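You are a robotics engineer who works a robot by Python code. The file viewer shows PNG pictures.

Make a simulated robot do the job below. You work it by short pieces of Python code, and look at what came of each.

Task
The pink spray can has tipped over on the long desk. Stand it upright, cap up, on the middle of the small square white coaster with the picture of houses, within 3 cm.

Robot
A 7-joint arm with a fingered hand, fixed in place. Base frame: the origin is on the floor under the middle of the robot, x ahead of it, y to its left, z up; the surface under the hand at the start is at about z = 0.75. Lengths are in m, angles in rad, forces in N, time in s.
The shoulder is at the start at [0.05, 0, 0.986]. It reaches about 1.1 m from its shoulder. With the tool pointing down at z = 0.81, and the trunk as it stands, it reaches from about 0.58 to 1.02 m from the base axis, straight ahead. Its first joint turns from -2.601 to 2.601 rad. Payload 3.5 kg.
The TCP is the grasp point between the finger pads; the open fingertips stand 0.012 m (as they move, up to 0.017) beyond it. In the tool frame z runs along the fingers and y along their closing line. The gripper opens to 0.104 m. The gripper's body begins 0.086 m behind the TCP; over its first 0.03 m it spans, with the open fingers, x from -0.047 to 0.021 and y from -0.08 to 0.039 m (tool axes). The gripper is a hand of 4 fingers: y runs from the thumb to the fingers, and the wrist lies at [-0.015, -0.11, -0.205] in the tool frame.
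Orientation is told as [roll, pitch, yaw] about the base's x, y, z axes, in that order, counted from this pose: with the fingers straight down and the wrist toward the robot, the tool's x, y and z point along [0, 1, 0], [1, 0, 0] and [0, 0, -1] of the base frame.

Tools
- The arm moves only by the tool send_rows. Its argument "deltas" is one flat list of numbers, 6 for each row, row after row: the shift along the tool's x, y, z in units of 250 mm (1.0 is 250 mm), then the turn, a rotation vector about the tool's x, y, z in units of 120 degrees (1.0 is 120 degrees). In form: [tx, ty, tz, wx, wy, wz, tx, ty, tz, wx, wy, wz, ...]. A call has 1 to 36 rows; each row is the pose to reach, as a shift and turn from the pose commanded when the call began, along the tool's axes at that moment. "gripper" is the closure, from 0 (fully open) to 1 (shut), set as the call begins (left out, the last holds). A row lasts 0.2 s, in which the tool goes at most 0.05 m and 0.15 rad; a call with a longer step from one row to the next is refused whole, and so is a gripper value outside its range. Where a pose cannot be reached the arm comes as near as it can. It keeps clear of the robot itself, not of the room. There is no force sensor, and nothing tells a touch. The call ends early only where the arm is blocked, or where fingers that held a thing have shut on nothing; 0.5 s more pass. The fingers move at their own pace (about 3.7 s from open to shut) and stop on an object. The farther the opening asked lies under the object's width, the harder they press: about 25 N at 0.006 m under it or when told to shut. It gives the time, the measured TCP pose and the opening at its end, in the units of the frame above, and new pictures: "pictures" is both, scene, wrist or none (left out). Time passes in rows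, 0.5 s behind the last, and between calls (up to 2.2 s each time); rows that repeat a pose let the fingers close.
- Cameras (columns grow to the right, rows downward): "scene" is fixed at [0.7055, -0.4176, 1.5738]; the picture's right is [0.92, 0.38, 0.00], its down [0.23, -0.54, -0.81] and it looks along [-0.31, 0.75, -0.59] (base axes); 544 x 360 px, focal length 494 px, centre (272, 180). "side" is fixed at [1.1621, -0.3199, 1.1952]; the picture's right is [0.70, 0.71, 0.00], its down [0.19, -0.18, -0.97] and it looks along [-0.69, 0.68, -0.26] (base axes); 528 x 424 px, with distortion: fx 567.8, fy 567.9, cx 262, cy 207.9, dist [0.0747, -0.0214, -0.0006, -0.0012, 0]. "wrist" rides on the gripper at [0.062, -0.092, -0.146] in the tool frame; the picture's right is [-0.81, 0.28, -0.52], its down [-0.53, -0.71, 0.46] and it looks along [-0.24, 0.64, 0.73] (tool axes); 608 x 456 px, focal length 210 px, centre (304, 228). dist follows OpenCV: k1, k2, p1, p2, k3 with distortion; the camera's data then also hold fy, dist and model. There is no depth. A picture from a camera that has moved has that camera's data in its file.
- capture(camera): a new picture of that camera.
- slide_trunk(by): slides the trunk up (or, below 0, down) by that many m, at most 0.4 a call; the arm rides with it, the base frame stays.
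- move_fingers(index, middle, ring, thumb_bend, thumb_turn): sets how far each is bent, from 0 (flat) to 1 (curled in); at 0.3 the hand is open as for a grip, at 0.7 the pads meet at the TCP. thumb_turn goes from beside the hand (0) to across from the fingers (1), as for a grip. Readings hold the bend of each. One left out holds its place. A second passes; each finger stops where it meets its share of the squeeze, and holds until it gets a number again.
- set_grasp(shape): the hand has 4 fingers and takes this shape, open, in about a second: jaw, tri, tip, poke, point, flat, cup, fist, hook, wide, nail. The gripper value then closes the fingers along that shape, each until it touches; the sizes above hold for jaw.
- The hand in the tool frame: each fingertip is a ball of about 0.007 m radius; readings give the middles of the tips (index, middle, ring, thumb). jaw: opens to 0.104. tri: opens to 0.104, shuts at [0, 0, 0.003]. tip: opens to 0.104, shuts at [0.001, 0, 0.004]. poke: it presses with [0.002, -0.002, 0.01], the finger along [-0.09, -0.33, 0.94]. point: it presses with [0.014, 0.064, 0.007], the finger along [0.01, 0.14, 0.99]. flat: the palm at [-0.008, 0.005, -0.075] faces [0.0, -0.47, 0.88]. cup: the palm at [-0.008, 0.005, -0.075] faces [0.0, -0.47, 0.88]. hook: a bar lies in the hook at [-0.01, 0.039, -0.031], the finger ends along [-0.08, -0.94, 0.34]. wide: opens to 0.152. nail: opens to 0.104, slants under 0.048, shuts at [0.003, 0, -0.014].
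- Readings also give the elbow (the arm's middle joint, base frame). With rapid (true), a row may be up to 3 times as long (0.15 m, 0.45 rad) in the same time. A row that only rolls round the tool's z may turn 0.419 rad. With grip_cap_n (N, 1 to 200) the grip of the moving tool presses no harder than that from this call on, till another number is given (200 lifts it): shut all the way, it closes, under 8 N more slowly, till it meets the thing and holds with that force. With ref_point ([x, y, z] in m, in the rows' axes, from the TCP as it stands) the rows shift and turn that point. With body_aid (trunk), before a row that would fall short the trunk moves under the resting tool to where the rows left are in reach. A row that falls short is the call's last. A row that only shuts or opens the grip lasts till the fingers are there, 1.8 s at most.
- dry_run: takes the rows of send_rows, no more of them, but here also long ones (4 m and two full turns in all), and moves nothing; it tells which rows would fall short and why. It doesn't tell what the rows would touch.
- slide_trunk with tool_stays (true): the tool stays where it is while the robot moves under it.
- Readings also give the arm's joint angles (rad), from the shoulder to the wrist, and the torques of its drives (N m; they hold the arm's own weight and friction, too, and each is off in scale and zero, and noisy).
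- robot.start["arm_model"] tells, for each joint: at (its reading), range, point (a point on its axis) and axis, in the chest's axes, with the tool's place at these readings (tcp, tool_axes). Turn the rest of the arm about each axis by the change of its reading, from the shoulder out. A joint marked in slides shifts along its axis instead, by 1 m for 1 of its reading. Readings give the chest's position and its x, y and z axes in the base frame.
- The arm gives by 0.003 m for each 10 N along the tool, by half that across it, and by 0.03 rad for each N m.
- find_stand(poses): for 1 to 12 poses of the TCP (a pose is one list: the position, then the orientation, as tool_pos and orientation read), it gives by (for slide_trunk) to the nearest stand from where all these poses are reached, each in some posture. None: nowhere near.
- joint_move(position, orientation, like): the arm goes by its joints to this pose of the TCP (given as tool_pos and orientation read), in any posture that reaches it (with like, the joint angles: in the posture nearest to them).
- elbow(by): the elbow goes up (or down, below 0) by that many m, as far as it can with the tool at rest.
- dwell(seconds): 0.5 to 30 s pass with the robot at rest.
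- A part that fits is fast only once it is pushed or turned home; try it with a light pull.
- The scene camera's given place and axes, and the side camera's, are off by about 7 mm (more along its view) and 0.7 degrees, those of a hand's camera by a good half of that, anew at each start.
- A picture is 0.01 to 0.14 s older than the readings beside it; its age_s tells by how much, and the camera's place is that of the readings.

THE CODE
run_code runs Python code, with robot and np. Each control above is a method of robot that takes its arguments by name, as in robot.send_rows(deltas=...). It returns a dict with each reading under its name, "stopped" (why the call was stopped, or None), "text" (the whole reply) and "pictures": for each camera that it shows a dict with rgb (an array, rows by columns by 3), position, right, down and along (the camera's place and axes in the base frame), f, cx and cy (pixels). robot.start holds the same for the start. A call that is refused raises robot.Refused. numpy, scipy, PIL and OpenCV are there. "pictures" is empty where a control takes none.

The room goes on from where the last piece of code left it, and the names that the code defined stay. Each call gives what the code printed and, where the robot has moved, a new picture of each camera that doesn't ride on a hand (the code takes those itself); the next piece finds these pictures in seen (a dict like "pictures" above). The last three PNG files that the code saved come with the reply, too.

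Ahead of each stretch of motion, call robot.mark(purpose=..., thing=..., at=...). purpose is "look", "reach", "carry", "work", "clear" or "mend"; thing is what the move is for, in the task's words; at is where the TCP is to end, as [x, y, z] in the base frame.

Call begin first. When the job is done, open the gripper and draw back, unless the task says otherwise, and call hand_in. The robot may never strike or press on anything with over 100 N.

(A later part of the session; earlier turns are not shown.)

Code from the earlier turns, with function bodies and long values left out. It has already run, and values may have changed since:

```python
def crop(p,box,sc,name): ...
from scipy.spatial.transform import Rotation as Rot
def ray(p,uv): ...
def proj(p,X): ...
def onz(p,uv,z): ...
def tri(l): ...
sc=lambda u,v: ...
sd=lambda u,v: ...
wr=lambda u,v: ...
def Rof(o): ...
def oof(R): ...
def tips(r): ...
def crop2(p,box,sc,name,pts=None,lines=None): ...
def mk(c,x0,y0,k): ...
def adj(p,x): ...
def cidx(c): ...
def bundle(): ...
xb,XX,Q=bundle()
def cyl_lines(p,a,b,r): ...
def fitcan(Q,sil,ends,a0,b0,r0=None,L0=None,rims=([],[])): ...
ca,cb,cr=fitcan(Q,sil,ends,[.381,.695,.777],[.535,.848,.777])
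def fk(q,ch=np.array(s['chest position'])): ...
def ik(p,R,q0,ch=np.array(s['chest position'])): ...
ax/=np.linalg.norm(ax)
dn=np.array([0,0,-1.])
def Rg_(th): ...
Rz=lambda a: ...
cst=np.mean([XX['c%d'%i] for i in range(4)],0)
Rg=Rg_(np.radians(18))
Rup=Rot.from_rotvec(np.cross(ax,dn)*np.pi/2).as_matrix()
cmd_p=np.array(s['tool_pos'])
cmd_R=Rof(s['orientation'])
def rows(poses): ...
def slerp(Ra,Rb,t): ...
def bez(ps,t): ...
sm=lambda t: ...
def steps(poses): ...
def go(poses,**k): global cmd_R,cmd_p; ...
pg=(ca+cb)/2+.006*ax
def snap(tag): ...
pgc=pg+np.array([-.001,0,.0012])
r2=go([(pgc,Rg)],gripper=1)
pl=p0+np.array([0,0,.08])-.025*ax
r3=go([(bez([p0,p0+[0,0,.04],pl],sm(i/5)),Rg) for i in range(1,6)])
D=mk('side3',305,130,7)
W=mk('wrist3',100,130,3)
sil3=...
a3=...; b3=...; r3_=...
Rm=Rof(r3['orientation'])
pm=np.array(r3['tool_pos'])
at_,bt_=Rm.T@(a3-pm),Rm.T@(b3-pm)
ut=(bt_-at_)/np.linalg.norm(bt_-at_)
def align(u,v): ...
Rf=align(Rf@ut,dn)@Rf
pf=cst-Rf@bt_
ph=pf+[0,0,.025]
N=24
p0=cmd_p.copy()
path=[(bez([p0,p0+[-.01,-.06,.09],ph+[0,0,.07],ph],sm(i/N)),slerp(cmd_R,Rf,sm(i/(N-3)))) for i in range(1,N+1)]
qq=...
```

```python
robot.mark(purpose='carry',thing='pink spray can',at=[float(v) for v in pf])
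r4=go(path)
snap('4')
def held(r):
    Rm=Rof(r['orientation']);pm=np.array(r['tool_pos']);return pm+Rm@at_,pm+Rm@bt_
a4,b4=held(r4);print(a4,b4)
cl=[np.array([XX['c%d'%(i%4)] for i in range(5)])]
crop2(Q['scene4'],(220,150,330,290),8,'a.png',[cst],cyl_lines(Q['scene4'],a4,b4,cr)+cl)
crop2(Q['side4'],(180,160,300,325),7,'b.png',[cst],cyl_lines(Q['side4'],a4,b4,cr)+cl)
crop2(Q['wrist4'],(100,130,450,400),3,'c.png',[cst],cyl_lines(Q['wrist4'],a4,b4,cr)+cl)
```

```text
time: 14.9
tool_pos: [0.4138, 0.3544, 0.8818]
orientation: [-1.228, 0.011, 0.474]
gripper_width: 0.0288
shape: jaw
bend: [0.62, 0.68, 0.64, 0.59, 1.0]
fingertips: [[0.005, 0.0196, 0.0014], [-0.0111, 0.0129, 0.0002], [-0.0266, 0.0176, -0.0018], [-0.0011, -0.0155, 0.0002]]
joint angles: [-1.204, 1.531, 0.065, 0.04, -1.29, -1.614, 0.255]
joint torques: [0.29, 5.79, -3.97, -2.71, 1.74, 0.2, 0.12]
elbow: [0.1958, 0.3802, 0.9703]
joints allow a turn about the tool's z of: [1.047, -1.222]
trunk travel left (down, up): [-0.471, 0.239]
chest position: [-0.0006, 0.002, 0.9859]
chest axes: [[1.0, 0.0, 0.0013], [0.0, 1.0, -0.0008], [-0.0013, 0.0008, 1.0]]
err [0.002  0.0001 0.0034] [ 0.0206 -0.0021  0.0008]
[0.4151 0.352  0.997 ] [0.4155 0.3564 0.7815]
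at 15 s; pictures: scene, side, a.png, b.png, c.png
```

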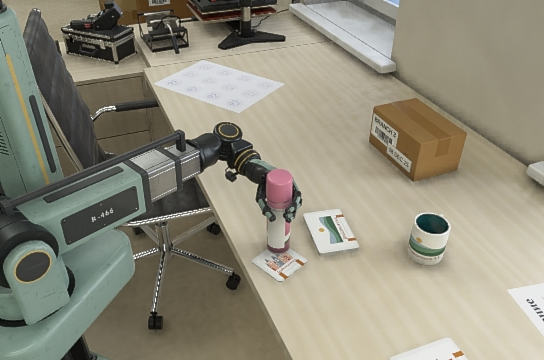

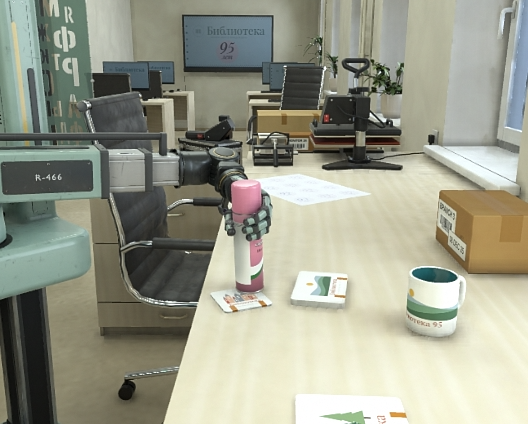

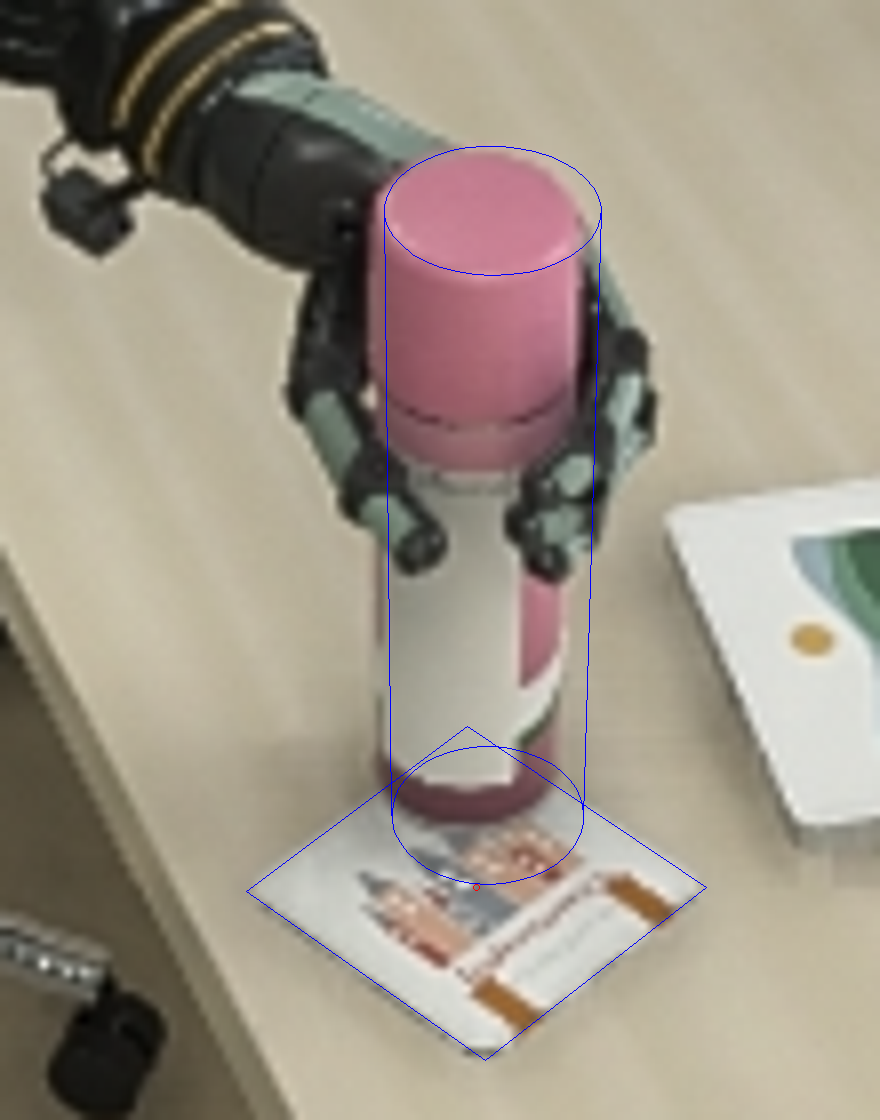

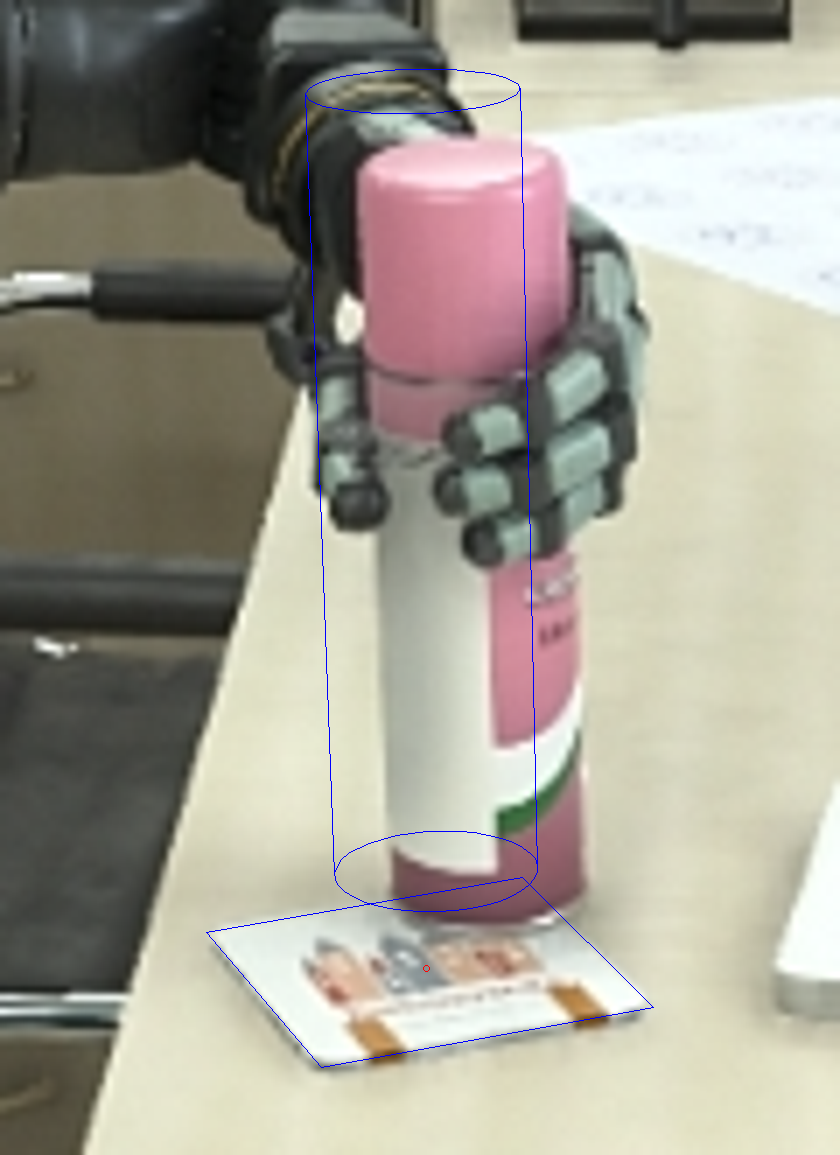

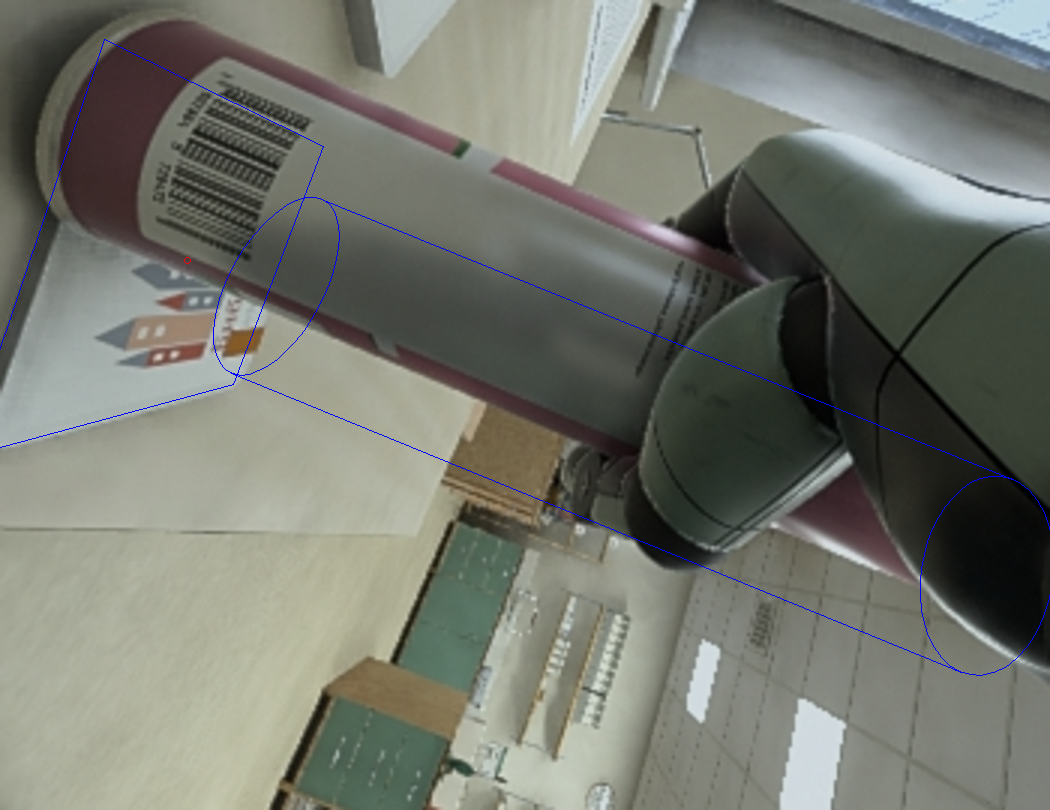

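```python
S=mk('scene4',220,150,8);D=mk('side4',180,160,7);W=mk('wrist4',100,130,3)
sil4=[S(369,240),S(583,240),S(370,330),S(579,330),S(374,620),S(568,620),S(376,740),S(563,720),
D(359,210),D(568,200),D(365,330),D(572,290),D(377,580),D(581,590),D(389,860),D(588,860),
W(220,26),W(460,137),W(660,224),W(100,236),W(380,357),W(620,454),W(800,532),W(900,576)]
a4,b4,r4_=fitcan(Q,sil4,[[S(476,212),D(462,163)],[]],a4+[-.015,.035,-.025],b4+[-.015,.035,-.025],r0=.0275,rims=([],[D(490,930),S(468,828),W(35,150),W(58,75),W(110,24)]))
print(a4,b4,r4_,np.linalg.norm(a4-b4))
Rm=Rof(r4['orientation']);pm=np.array(r4['tool_pos']);at_,bt_=Rm.T@(a4-pm),Rm.T@(b4-pm);ut=(bt_-at_)/np.linalg.norm(bt_-at_);print(at_,bt_,ut)
crop2(Q['scene4'],(220,150,330,290),8,'a.png',[cst],cyl_lines(Q['scene4'],a4,b4,cr))
crop2(Q['side4'],(200,260,300,325),10,'b.png')
crop2(Q['wrist4'],(30,90,450,400),3,'c.png',[cst],cyl_lines(Q['wrist4'],a4,b4,cr)+cl)
```

```text
cost 5.803991073827319 1.33074688513044
[0.3984 0.3858 0.97  ] [0.3932 0.3979 0.7578] 0.027291272313532098 0.21253039644255636
[-0.0713 -0.0003 -0.0626] [ 0.1329  0.0029 -0.0037] [0.9607 0.0153 0.2773]
at 15 s; pictures: a.png, b.png, c.png
```

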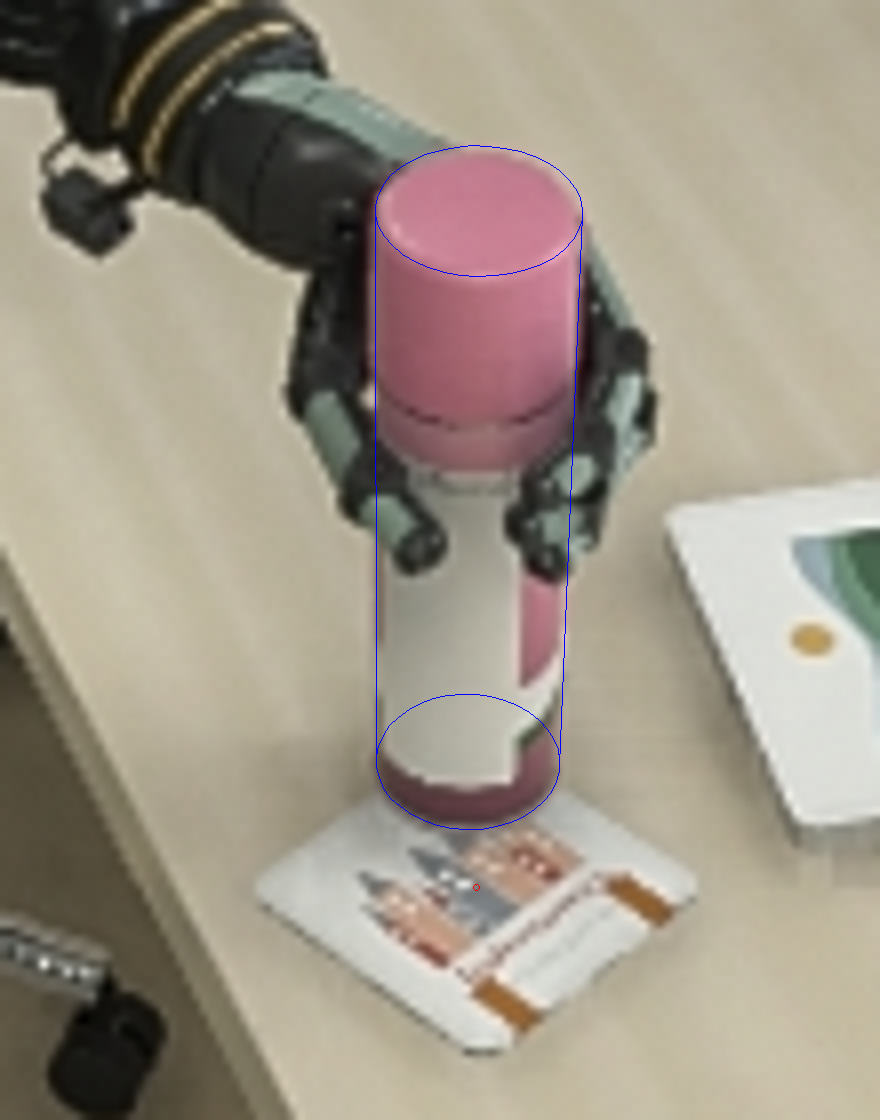

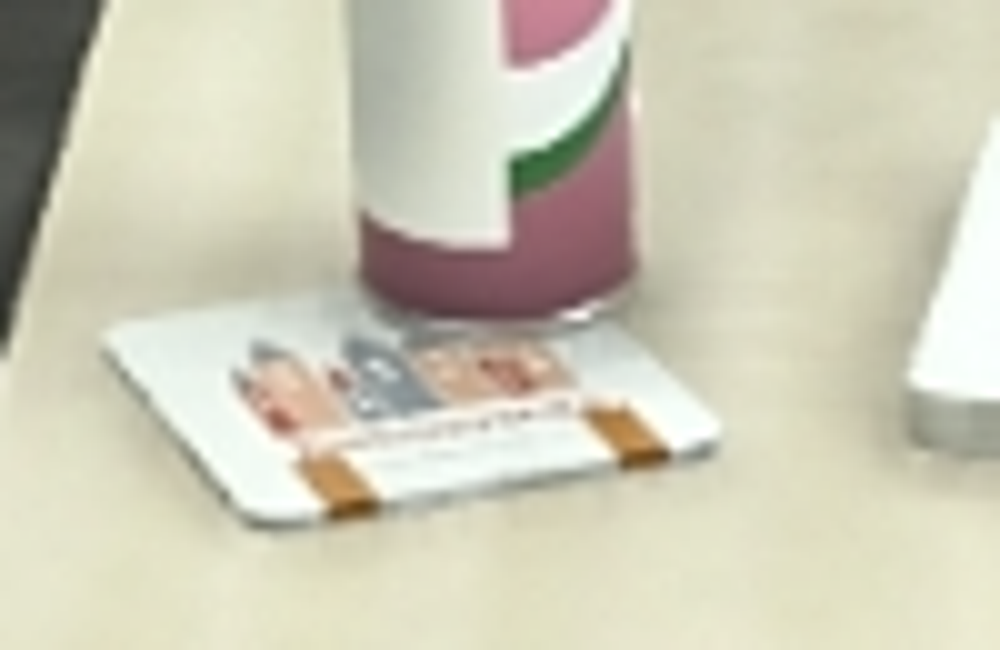

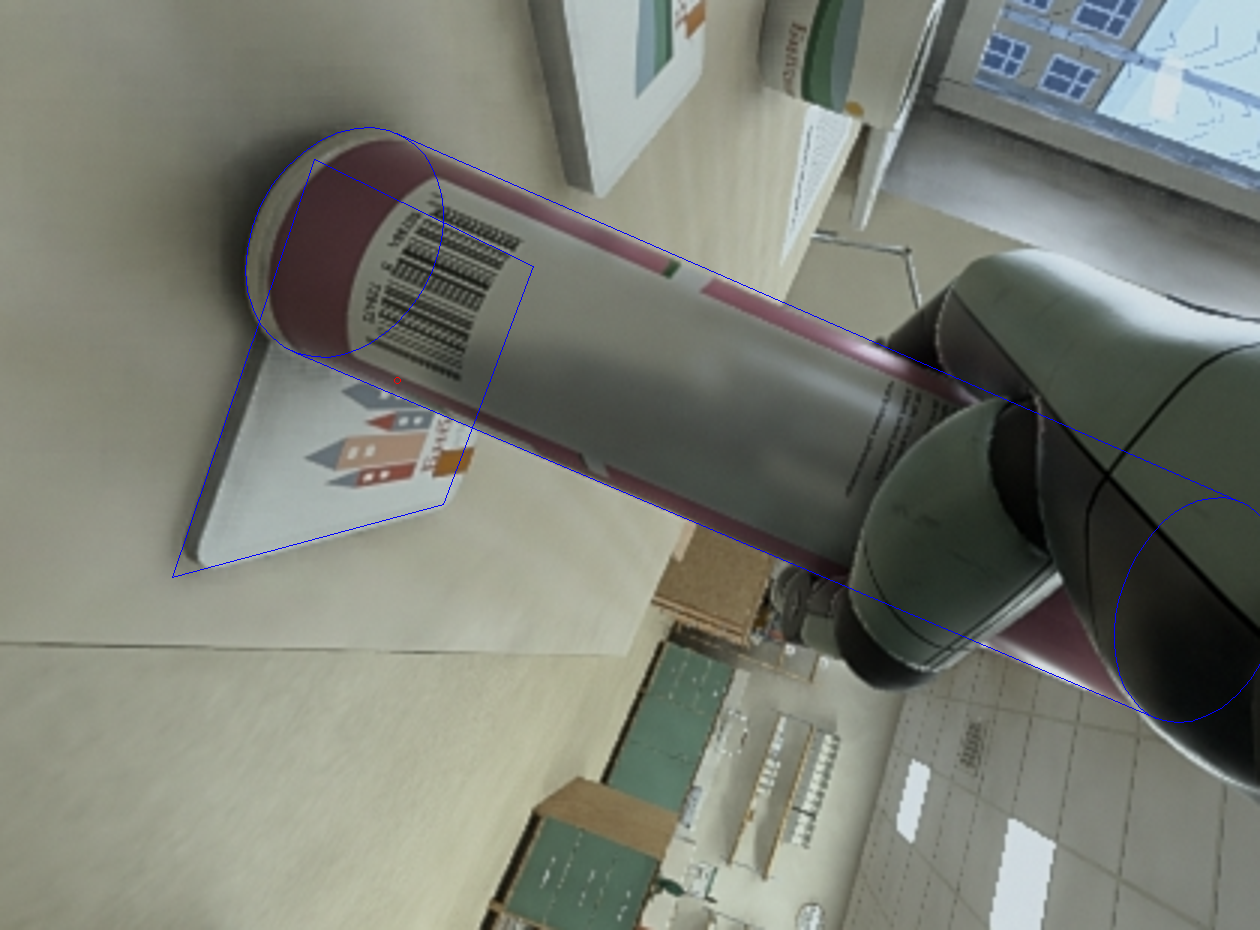

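```python
Rf2=align(cmd_R@ut,dn)@cmd_R
pf2=cst+[0,0,.002]-Rf2@bt_-[.0015,0,0];ph2=pf2+[0,0,.012]
p0=cmd_p.copy();Ra=cmd_R.copy()
N=8
path=[(bez([p0,p0+[0,0,.03],ph2+[0,0,.012],ph2],sm(i/N)),slerp(Ra,Rf2,sm((i-1)/(N-1)))) for i in range(1,N+1)]
print([p for p,_ in path],ik(pf2,Rf2,r4['joint angles']))
d=robot.dry_run(deltas=rows(path+[(pf2,Rf2)]))['text'];print(d)
if d.startswith('every row'):
    robot.mark(purpose='mend',thing='pink spray can',at=[float(v) for v in pf2])
    r5=go(path)
    snap('5')
    a5,b5=held(r5);print(a5,b5)
    crop2(Q['scene5'],(220,150,330,290),8,'a.png',[cst],cyl_lines(Q['scene5'],a5,b5,cr)+cl)
    crop2(Q['side5'],(180,160,300,325),7,'b.png',[cst],cyl_lines(Q['side5'],a5,b5,cr)+cl)
    crop2(Q['wrist5'],(30,90,450,400),3,'c.png',[cst],cyl_lines(Q['wrist5'],a5,b5,cr)+cl)
```

```text
[array([0.4119, 0.3541, 0.8821]), array([0.4129, 0.3519, 0.8902]), array([0.4159, 0.3457, 0.8978]), array([0.4205, 0.3361, 0.9018]), array([0.4252, 0.3265, 0.9016]), array([0.4282, 0.3203, 0.8986]), array([0.4292, 0.3181, 0.8953]), array([0.4293, 0.3179, 0.8938])] [-1.1568  1.5038  0.0408  0.0408 -1.3386 -1.5776  0.2293]
every row is in reach
fingertips at the last pose, as now bent (base frame): [[0.449, 0.326, 0.875], [0.445, 0.32, 0.891], [0.45, 0.32, 0.907], [0.418, 0.31, 0.882]]
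time: 16.9
tool_pos: [0.4324, 0.3183, 0.8931]
orientation: [-1.286, 0.018, 0.473]
gripper_width: 0.0288
shape: jaw
bend: [0.62, 0.68, 0.65, 0.58, 1.0]
fingertips: [[0.0058, 0.0188, 0.0019], [-0.0111, 0.0129, 0.0002], [-0.027, 0.0158, -0.0025], [0.0015, -0.015, -0.0003]]
joint angles: [-1.147, 1.534, 0.052, 0.028, -1.332, -1.574, 0.201]
joint torques: [0.14, 13.82, -2.67, -0.89, -1.48, 0.28, -0.01]
elbow: [0.2065, 0.3466, 0.9718]
joints allow a turn about the tool's z of: [1.047, -1.222]
trunk travel left (down, up): [-0.471, 0.239]
chest position: [-0.0001, 0.0023, 0.9857]
chest axes: [[1.0, 0.0, 0.0007], [0.0, 1.0, -0.0012], [-0.0007, 0.0012, 1.0]]
err [ 0.0031  0.0004 -0.0007] [0.0021 0.0041 0.0009]
[0.4152 0.3545 0.9791] [0.4143 0.355  0.7665]
at 17 s; pictures: scene, side, a.png, b.png, c.png
```

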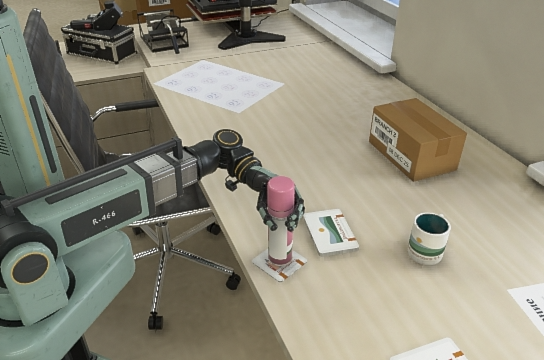

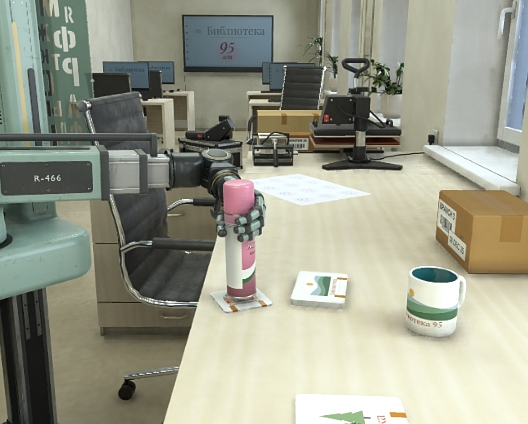

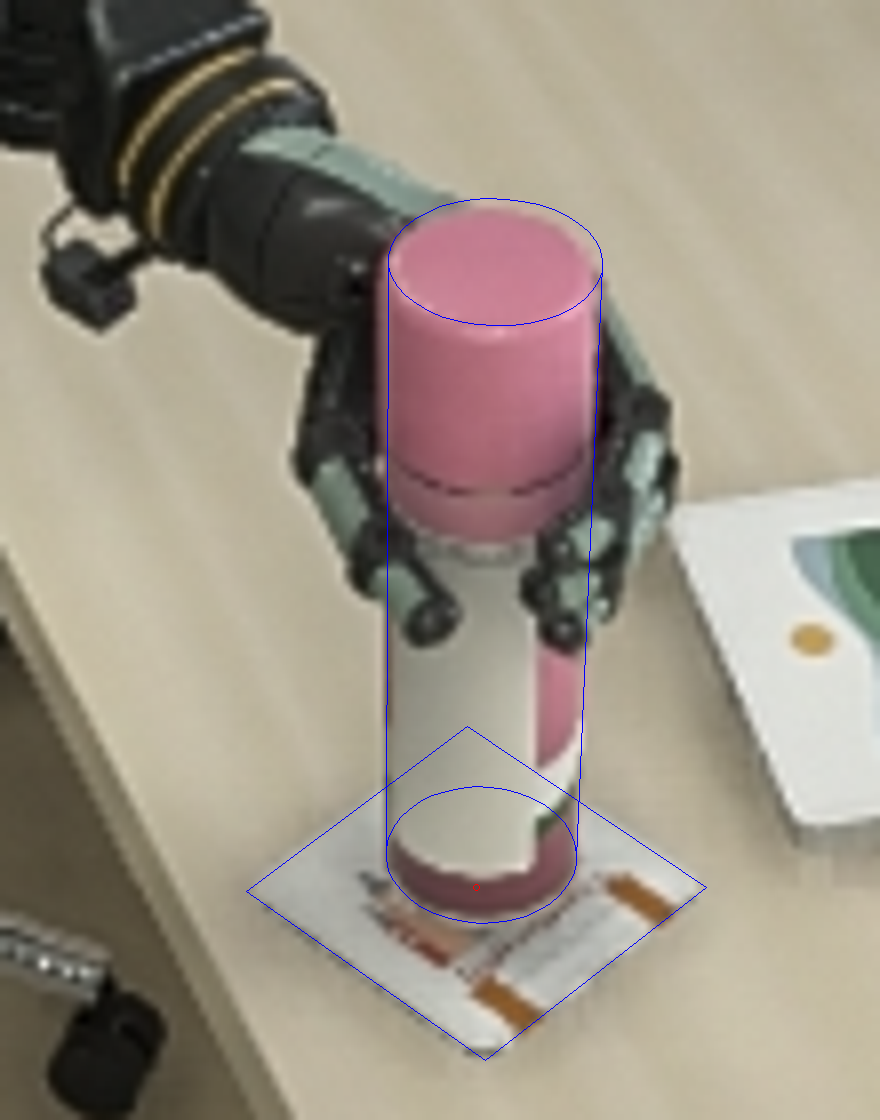

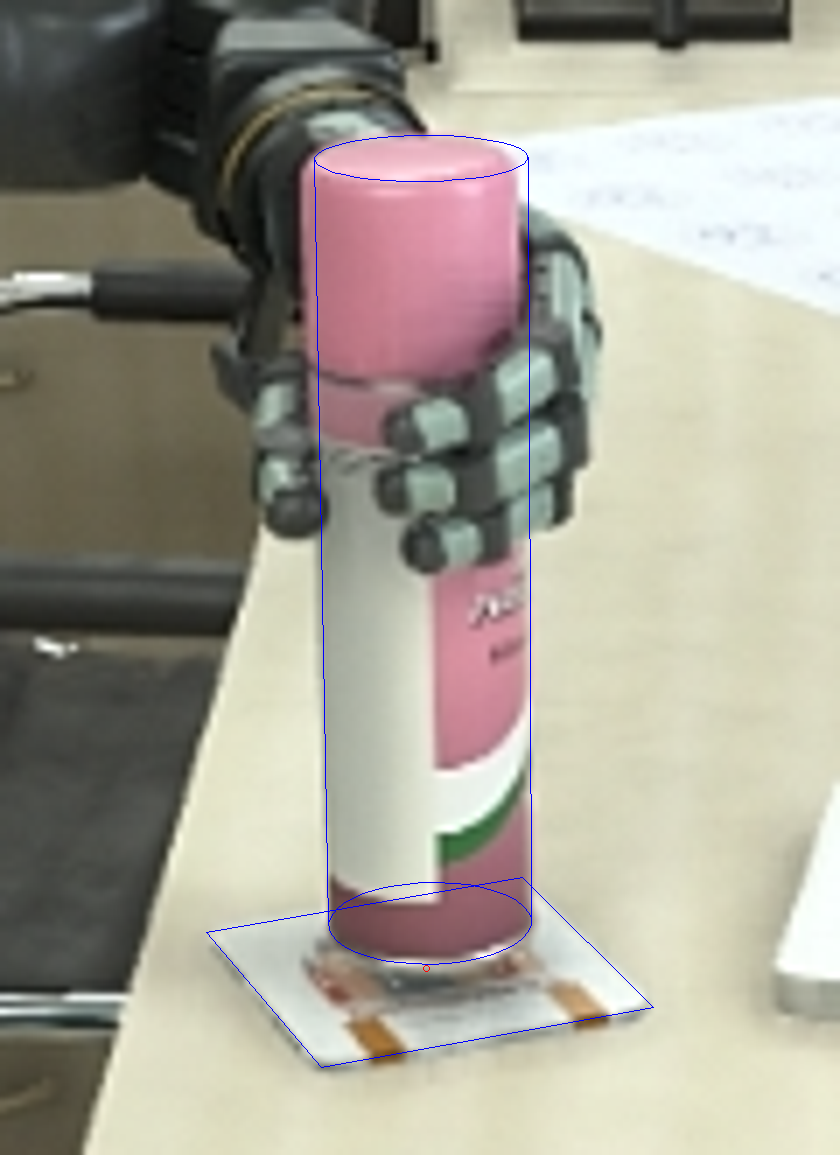

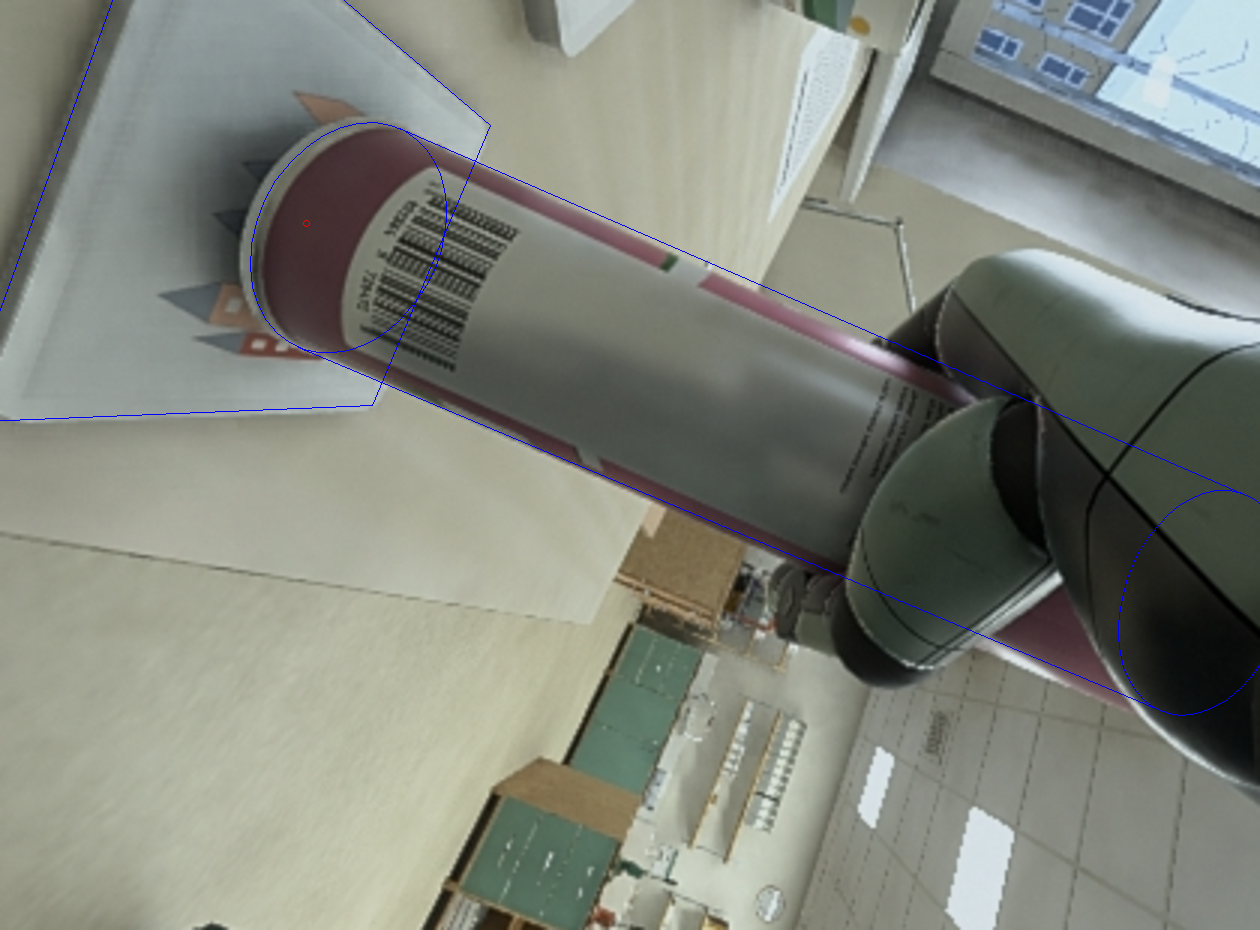

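```python
S=mk('scene5',220,150,8);D=mk('side5',180,160,7);W=mk('wrist5',30,90,3)
sil5=[S(378,290),S(598,290),S(379,400),S(594,400),S(383,700),S(583,700),S(386,830),S(578,810),
D(302,200),D(518,195),D(307,340),D(521,300),D(318,600),D(529,600),D(329,890),D(534,890),
W(430,139),W(670,252),W(880,347),W(300,352),W(580,467),W(820,566),W(1010,650),W(1110,697)]
a5,b5,r5_=fitcan(Q,sil5,[[S(490,268),D(410,163)],[]],a5,b5,r0=.0275,rims=([],[D(432,972),S(482,924),W(239,260),W(262,183),W(320,128)]))
print(a5,b5,r5_,np.linalg.norm(a5-b5))
u=(b5-a5)/np.linalg.norm(b5-a5);dR=align(u,dn);print(np.degrees(Rot.from_matrix(dR).as_rotvec()))
Rm=Rof(r5['orientation']);pm=np.array(r5['tool_pos']);at_,bt_=Rm.T@(a5-pm),Rm.T@(b5-pm)
dp=np.array([cst[0],cst[1],.7545])-dR@(b5-pm)-pm;print(dp)
if np.linalg.norm(dp)<.016 and Rot.from_matrix(dR).magnitude()<.05:
    p0=cmd_p.copy();Ra=cmd_R.copy()
    robot.mark(purpose='carry',thing='pink spray can',at=[float(v) for v in p0+dp])
    r6=go([(p0+dp*[w,w,t],slerp(Ra,dR@Ra,w)) for t,w in[(.4,.6),(.8,1),(1,1)]])
    snap('6');a6,b6=held(r6);print(a6,b6)
    crop2(Q['side6'],(180,160,300,325),7,'b.png',[cst],cyl_lines(Q['side6'],a6,b6,cr))
    crop2(Q['wrist6'],(30,90,450,400),3,'c.png',[cst])
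```

```text
cost 7.03816190718213 1.7138817346170458
[0.4151 0.3523 0.9781] [0.4138 0.3553 0.7646] 0.027328352853092604 0.21358310007454973
[-0.8076 -0.3268  0.    ]
[-0.0013  0.0008 -0.0095]
time: 17.9
tool_pos: [0.4297, 0.3191, 0.8848]
orientation: [-1.306, 0.016, 0.472]
gripper_width: 0.0288
shape: jaw
bend: [0.62, 0.68, 0.66, 0.59, 1.0]
fingertips: [[0.0058, 0.0188, 0.0019], [-0.0111, 0.0129, 0.0002], [-0.0275, 0.0158, -0.0019], [0.0015, -0.015, -0.0003]]
joint angles: [-1.152, 1.508, 0.054, 0.03, -1.346, -1.578, 0.215]
joint torques: [-0.43, 12.8, -3.56, -2.11, -1.45, 0.22, -0.02]
elbow: [0.2038, 0.3479, 0.9625]
joints allow a turn about the tool's z of: [1.047, -1.222]
trunk travel left (down, up): [-0.471, 0.239]
chest position: [-0.0001, 0.0023, 0.9857]
chest axes: [[1.0, 0.0, 0.0007], [0.0, 1.0, -0.0012], [-0.0007, 0.0012, 1.0]]
err [0.0017 0.0004 0.0005] [-0.0007 -0.0011  0.0002]
[0.4115 0.3545 0.9691] [0.4126 0.3539 0.7555]
at 18 s; pictures: scene, side, b.png, c.png
```

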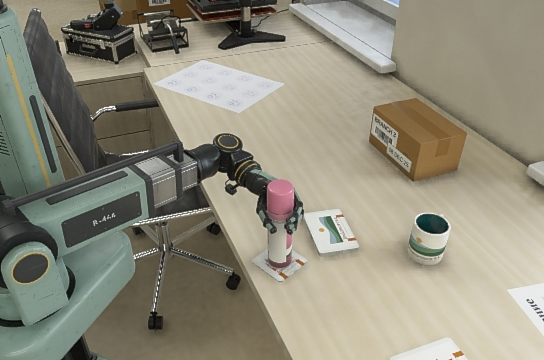

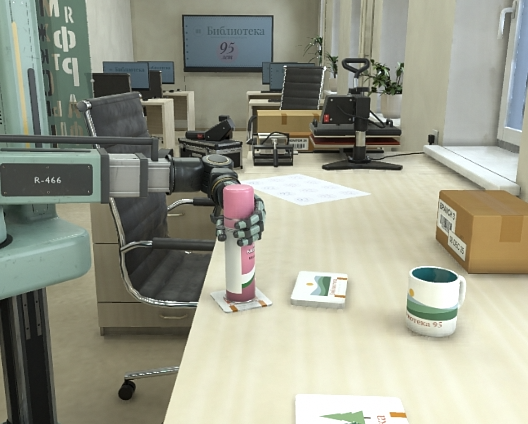

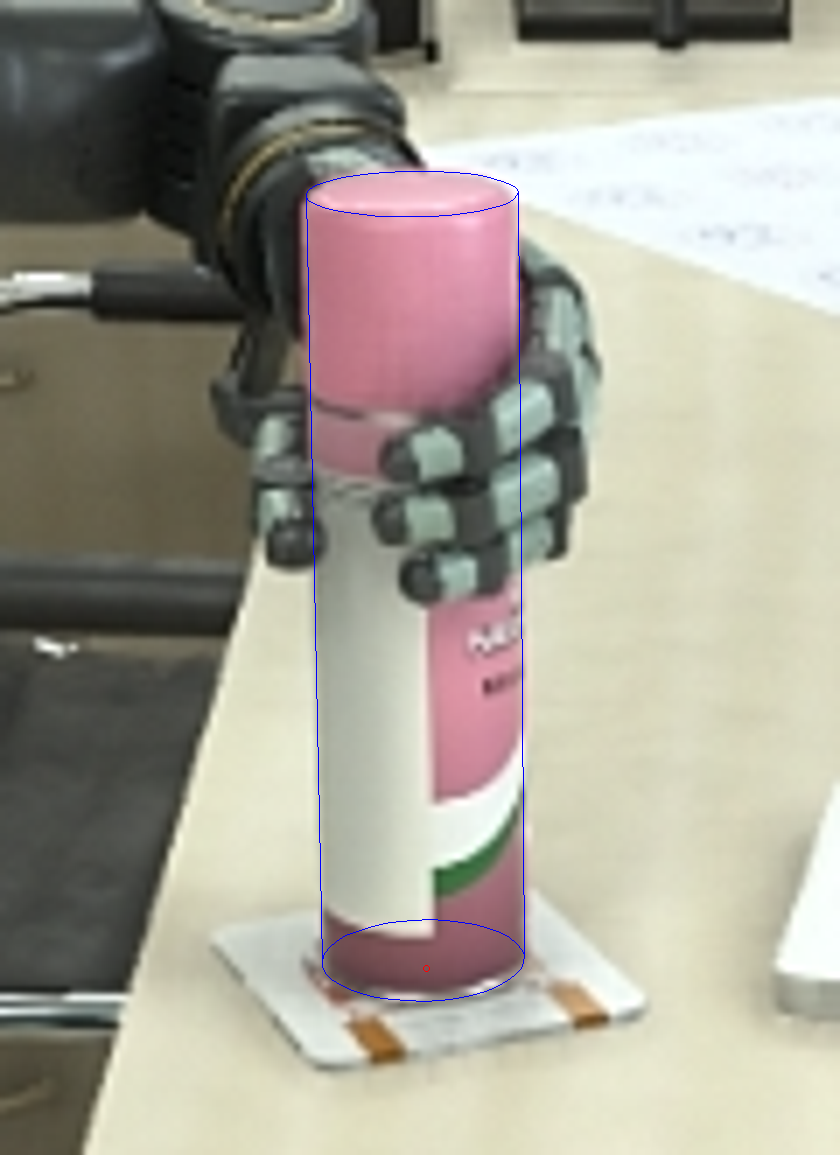

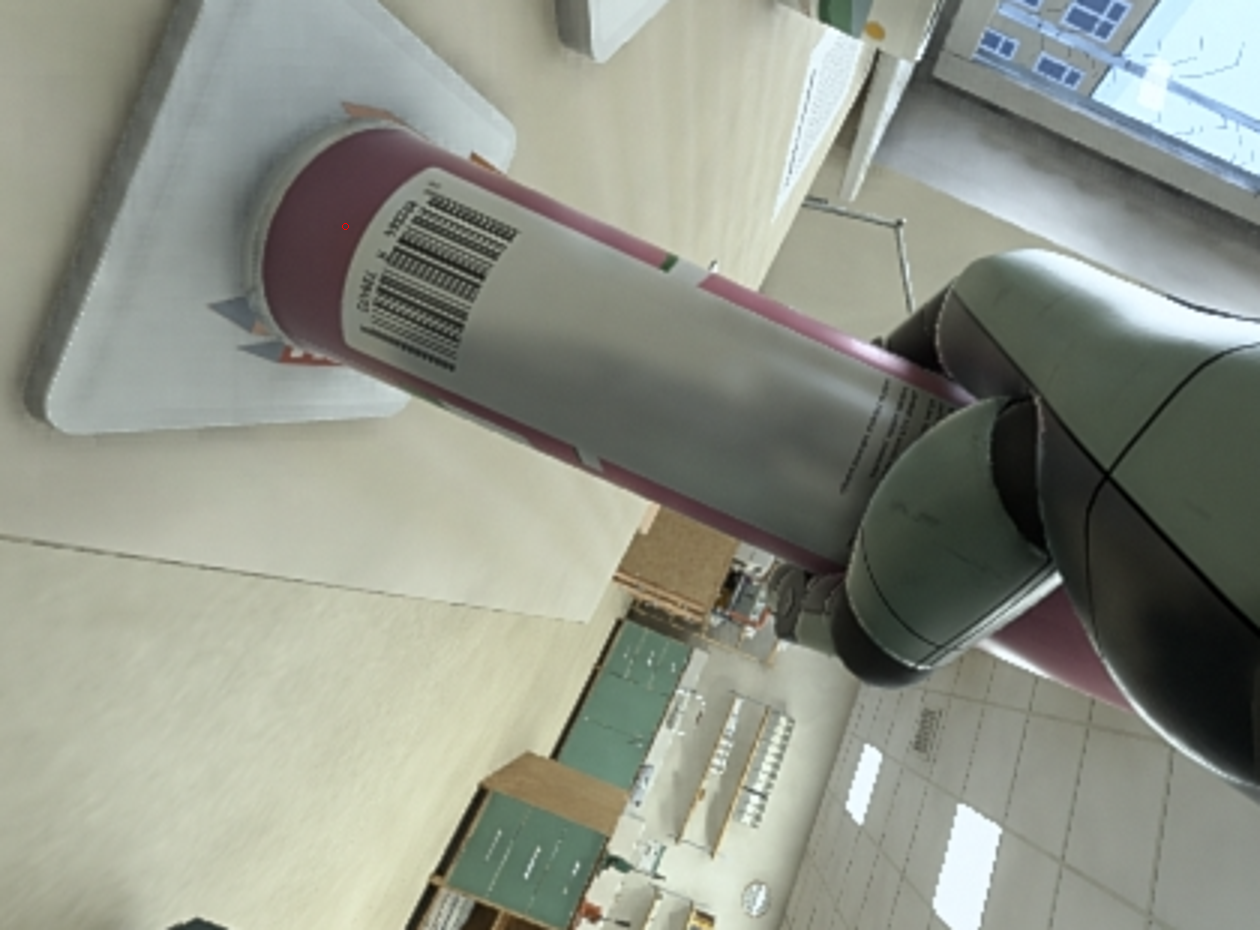

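```python
back=-cmd_R[:,2].copy();back[2]=0;back/=np.linalg.norm(back)
pr=cmd_p+[0,0,-.0015]
pend=pr+.16*back+[0,0,.07]
robot.mark(purpose='clear',thing='pink spray can',at=[float(v) for v in pend])
r7=go([(pr,cmd_R)]+[(pr+back*.004*sm((i-1)/5),cmd_R) for i in range(1,7)],gripper=0)
snap('7')
crop2(Q['scene7'],(220,150,330,290),8,'a.png',[cst])
crop2(Q['side7'],(180,160,300,325),7,'b.png',[cst])
crop2(Q['wrist7'],(30,90,450,400),3,'c.png',[cst])
```

```text
time: 19.8
tool_pos: [0.429, 0.322, 0.8816]
orientation: [-1.304, 0.016, 0.472]
gripper_width: 0.0975
shape: jaw
bend: [0.31, 0.31, 0.32, 0.34, 0.97]
fingertips: [[0.0061, 0.0571, 0.0028], [-0.0109, 0.0582, 0.0038], [-0.0272, 0.0566, 0.0001], [0.0006, -0.0577, 0.0025]]
joint angles: [-1.159, 1.503, 0.056, 0.03, -1.346, -1.581, 0.222]
joint torques: [0.35, 12.21, -3.42, -2.29, -1.02, 0.34, 0.06]
elbow: [0.2037, 0.3512, 0.9635]
joints allow a turn about the tool's z of: [1.047, -1.222]
trunk travel left (down, up): [-0.471, 0.239]
chest position: [-0.0002, 0.0022, 0.9857]
chest axes: [[1.0, 0.0, 0.0008], [0.0, 1.0, -0.0011], [-0.0008, 0.0011, 1.0]]
err [ 0.0028 -0.0003 -0.0012] [ 0.0011 -0.0002  0.0001]
at 20 s; pictures: scene, side, a.png, b.png, c.png
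```

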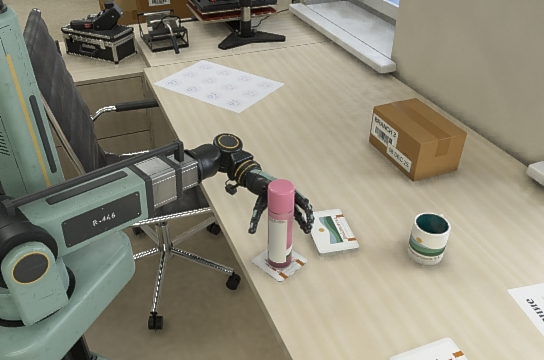

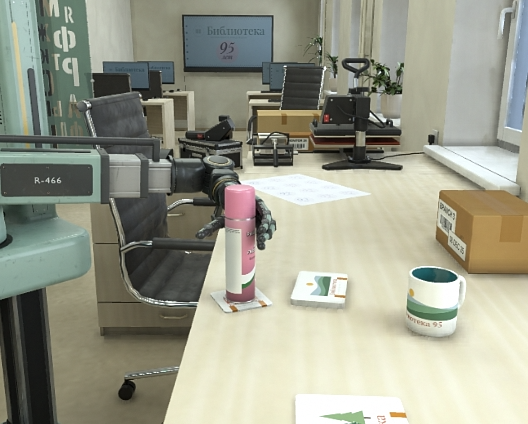

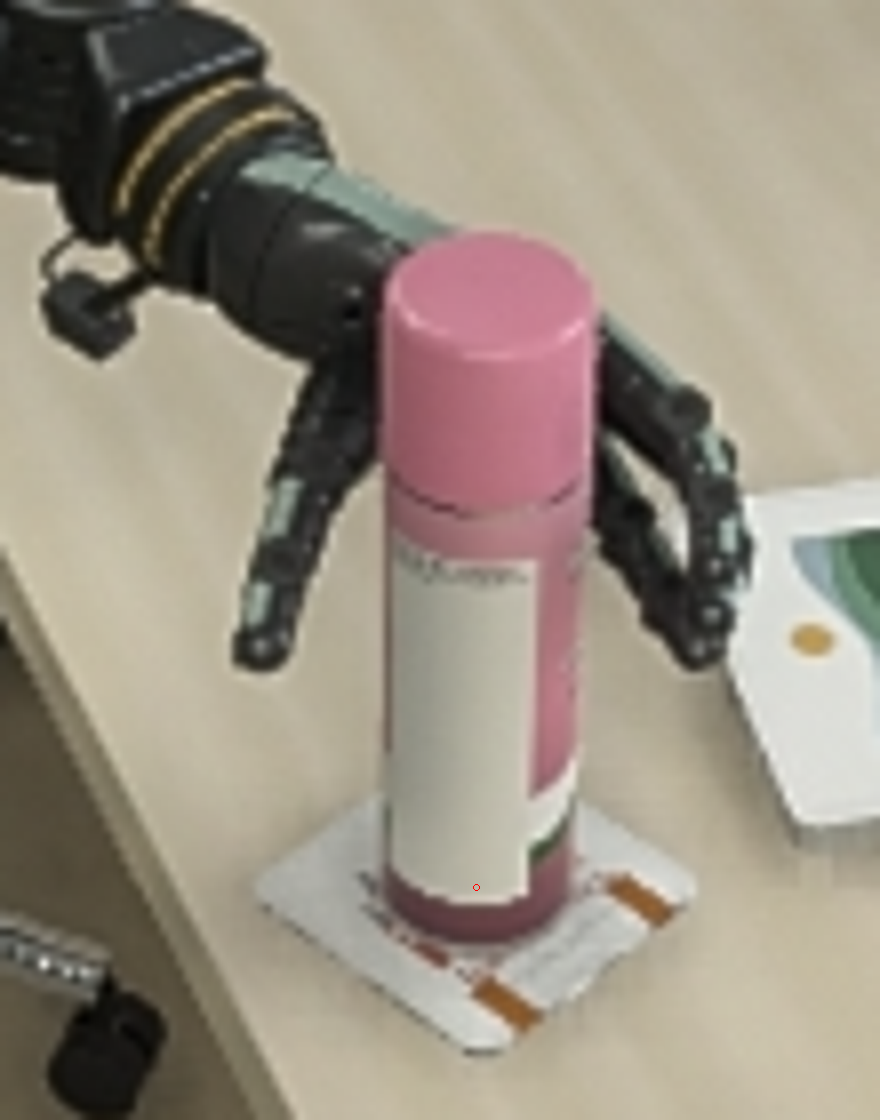

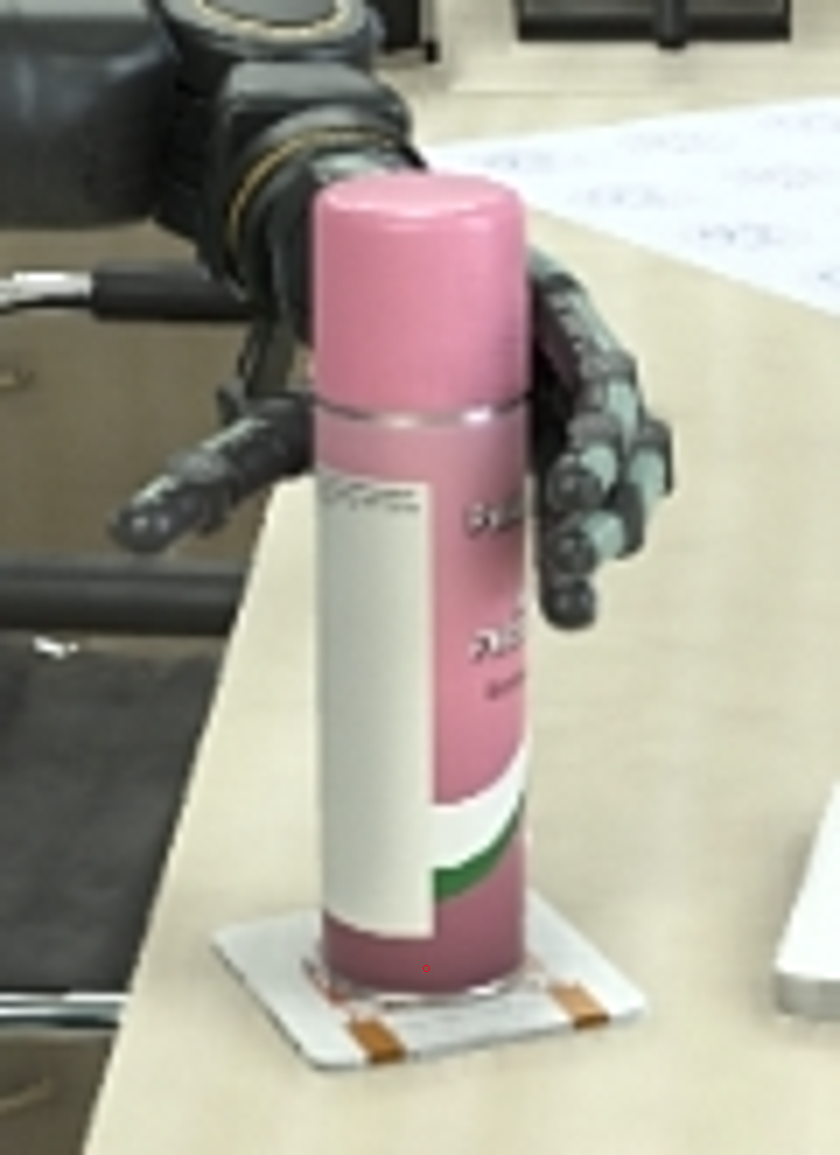

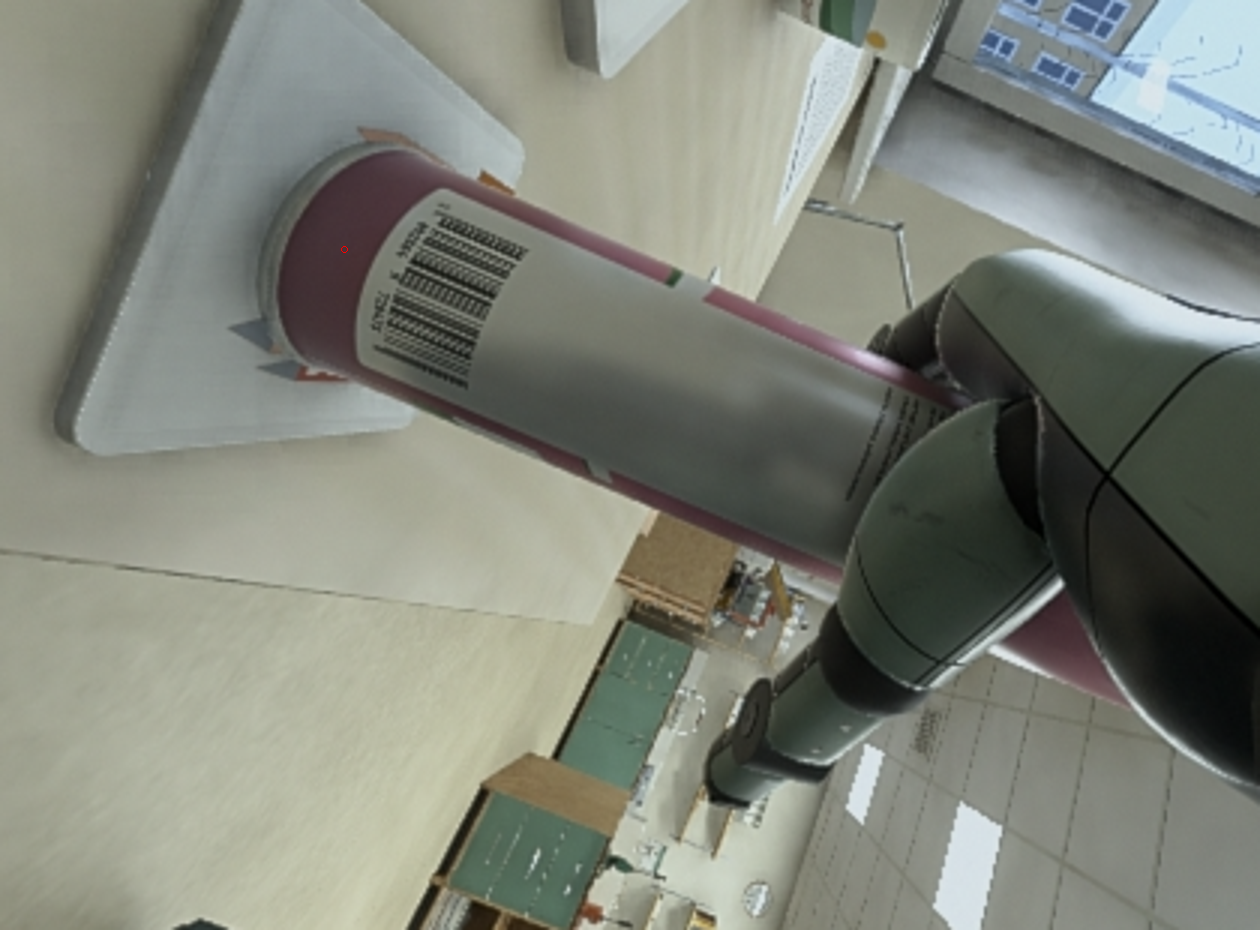

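```python
p0=cmd_p.copy();N=9
path=[(bez([p0,p0+.08*back+[0,0,.015],pend],sm(i/N)),cmd_R) for i in range(1,N+1)]
d=robot.dry_run(deltas=rows(path))['text'];print(d,ik(pend,cmd_R,r7['joint angles']))
if d.startswith('every row'):
    robot.mark(purpose='clear',thing='pink spray can',at=[float(v) for v in pend])
    r8=go(path)
    snap('8')
    a8,b8=cst+[0,0,.2145],cst
    crop2(Q['scene8'],(220,150,330,290),8,'a.png',[cst],cyl_lines(Q['scene8'],a8,b8,cr)+cl)
    crop2(Q['side8'],(180,160,300,325),7,'b.png',[cst],cyl_lines(Q['side8'],a8,b8,cr)+cl)
```

```text
every row is in reach
fingertips at the last pose, as now bent (base frame): [[0.409, 0.485, 0.945], [0.414, 0.482, 0.961], [0.414, 0.481, 0.977], [0.306, 0.432, 0.953]] [-1.3693  1.6306  0.099   0.099  -1.3588 -1.8156  0.141 ]
time: 24.6
tool_pos: [0.358, 0.4625, 0.9523]
orientation: [-1.304, 0.016, 0.472]
gripper_width: 0.0973
shape: jaw
bend: [0.31, 0.3, 0.3, 0.34, 0.97]
fingertips: [[0.0061, 0.0571, 0.0028], [-0.0109, 0.0584, 0.0044], [-0.027, 0.0588, 0.0008], [-0.0001, -0.0588, 0.0021]]
joint angles: [-1.363, 1.634, 0.11, 0.087, -1.356, -1.81, 0.138]
joint torques: [-0.15, 15.57, 1.89, 0.92, -0.93, 0.37, -0.04]
elbow: [0.1519, 0.4859, 1.0201]
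joints allow a turn about the tool's z of: [0.698, -1.222]
trunk travel left (down, up): [-0.471, 0.239]
chest position: [-0.0003, 0.0025, 0.9858]
chest axes: [[1.0, 0.0, 0.0009], [0.0, 1.0, -0.0013], [-0.0009, 0.0013, 1.0]]
err [ 0.0021  0.001  -0.0005] [ 0.0011 -0.0002  0.0001]
at 25 s; pictures: scene, side, a.png, b.png
```

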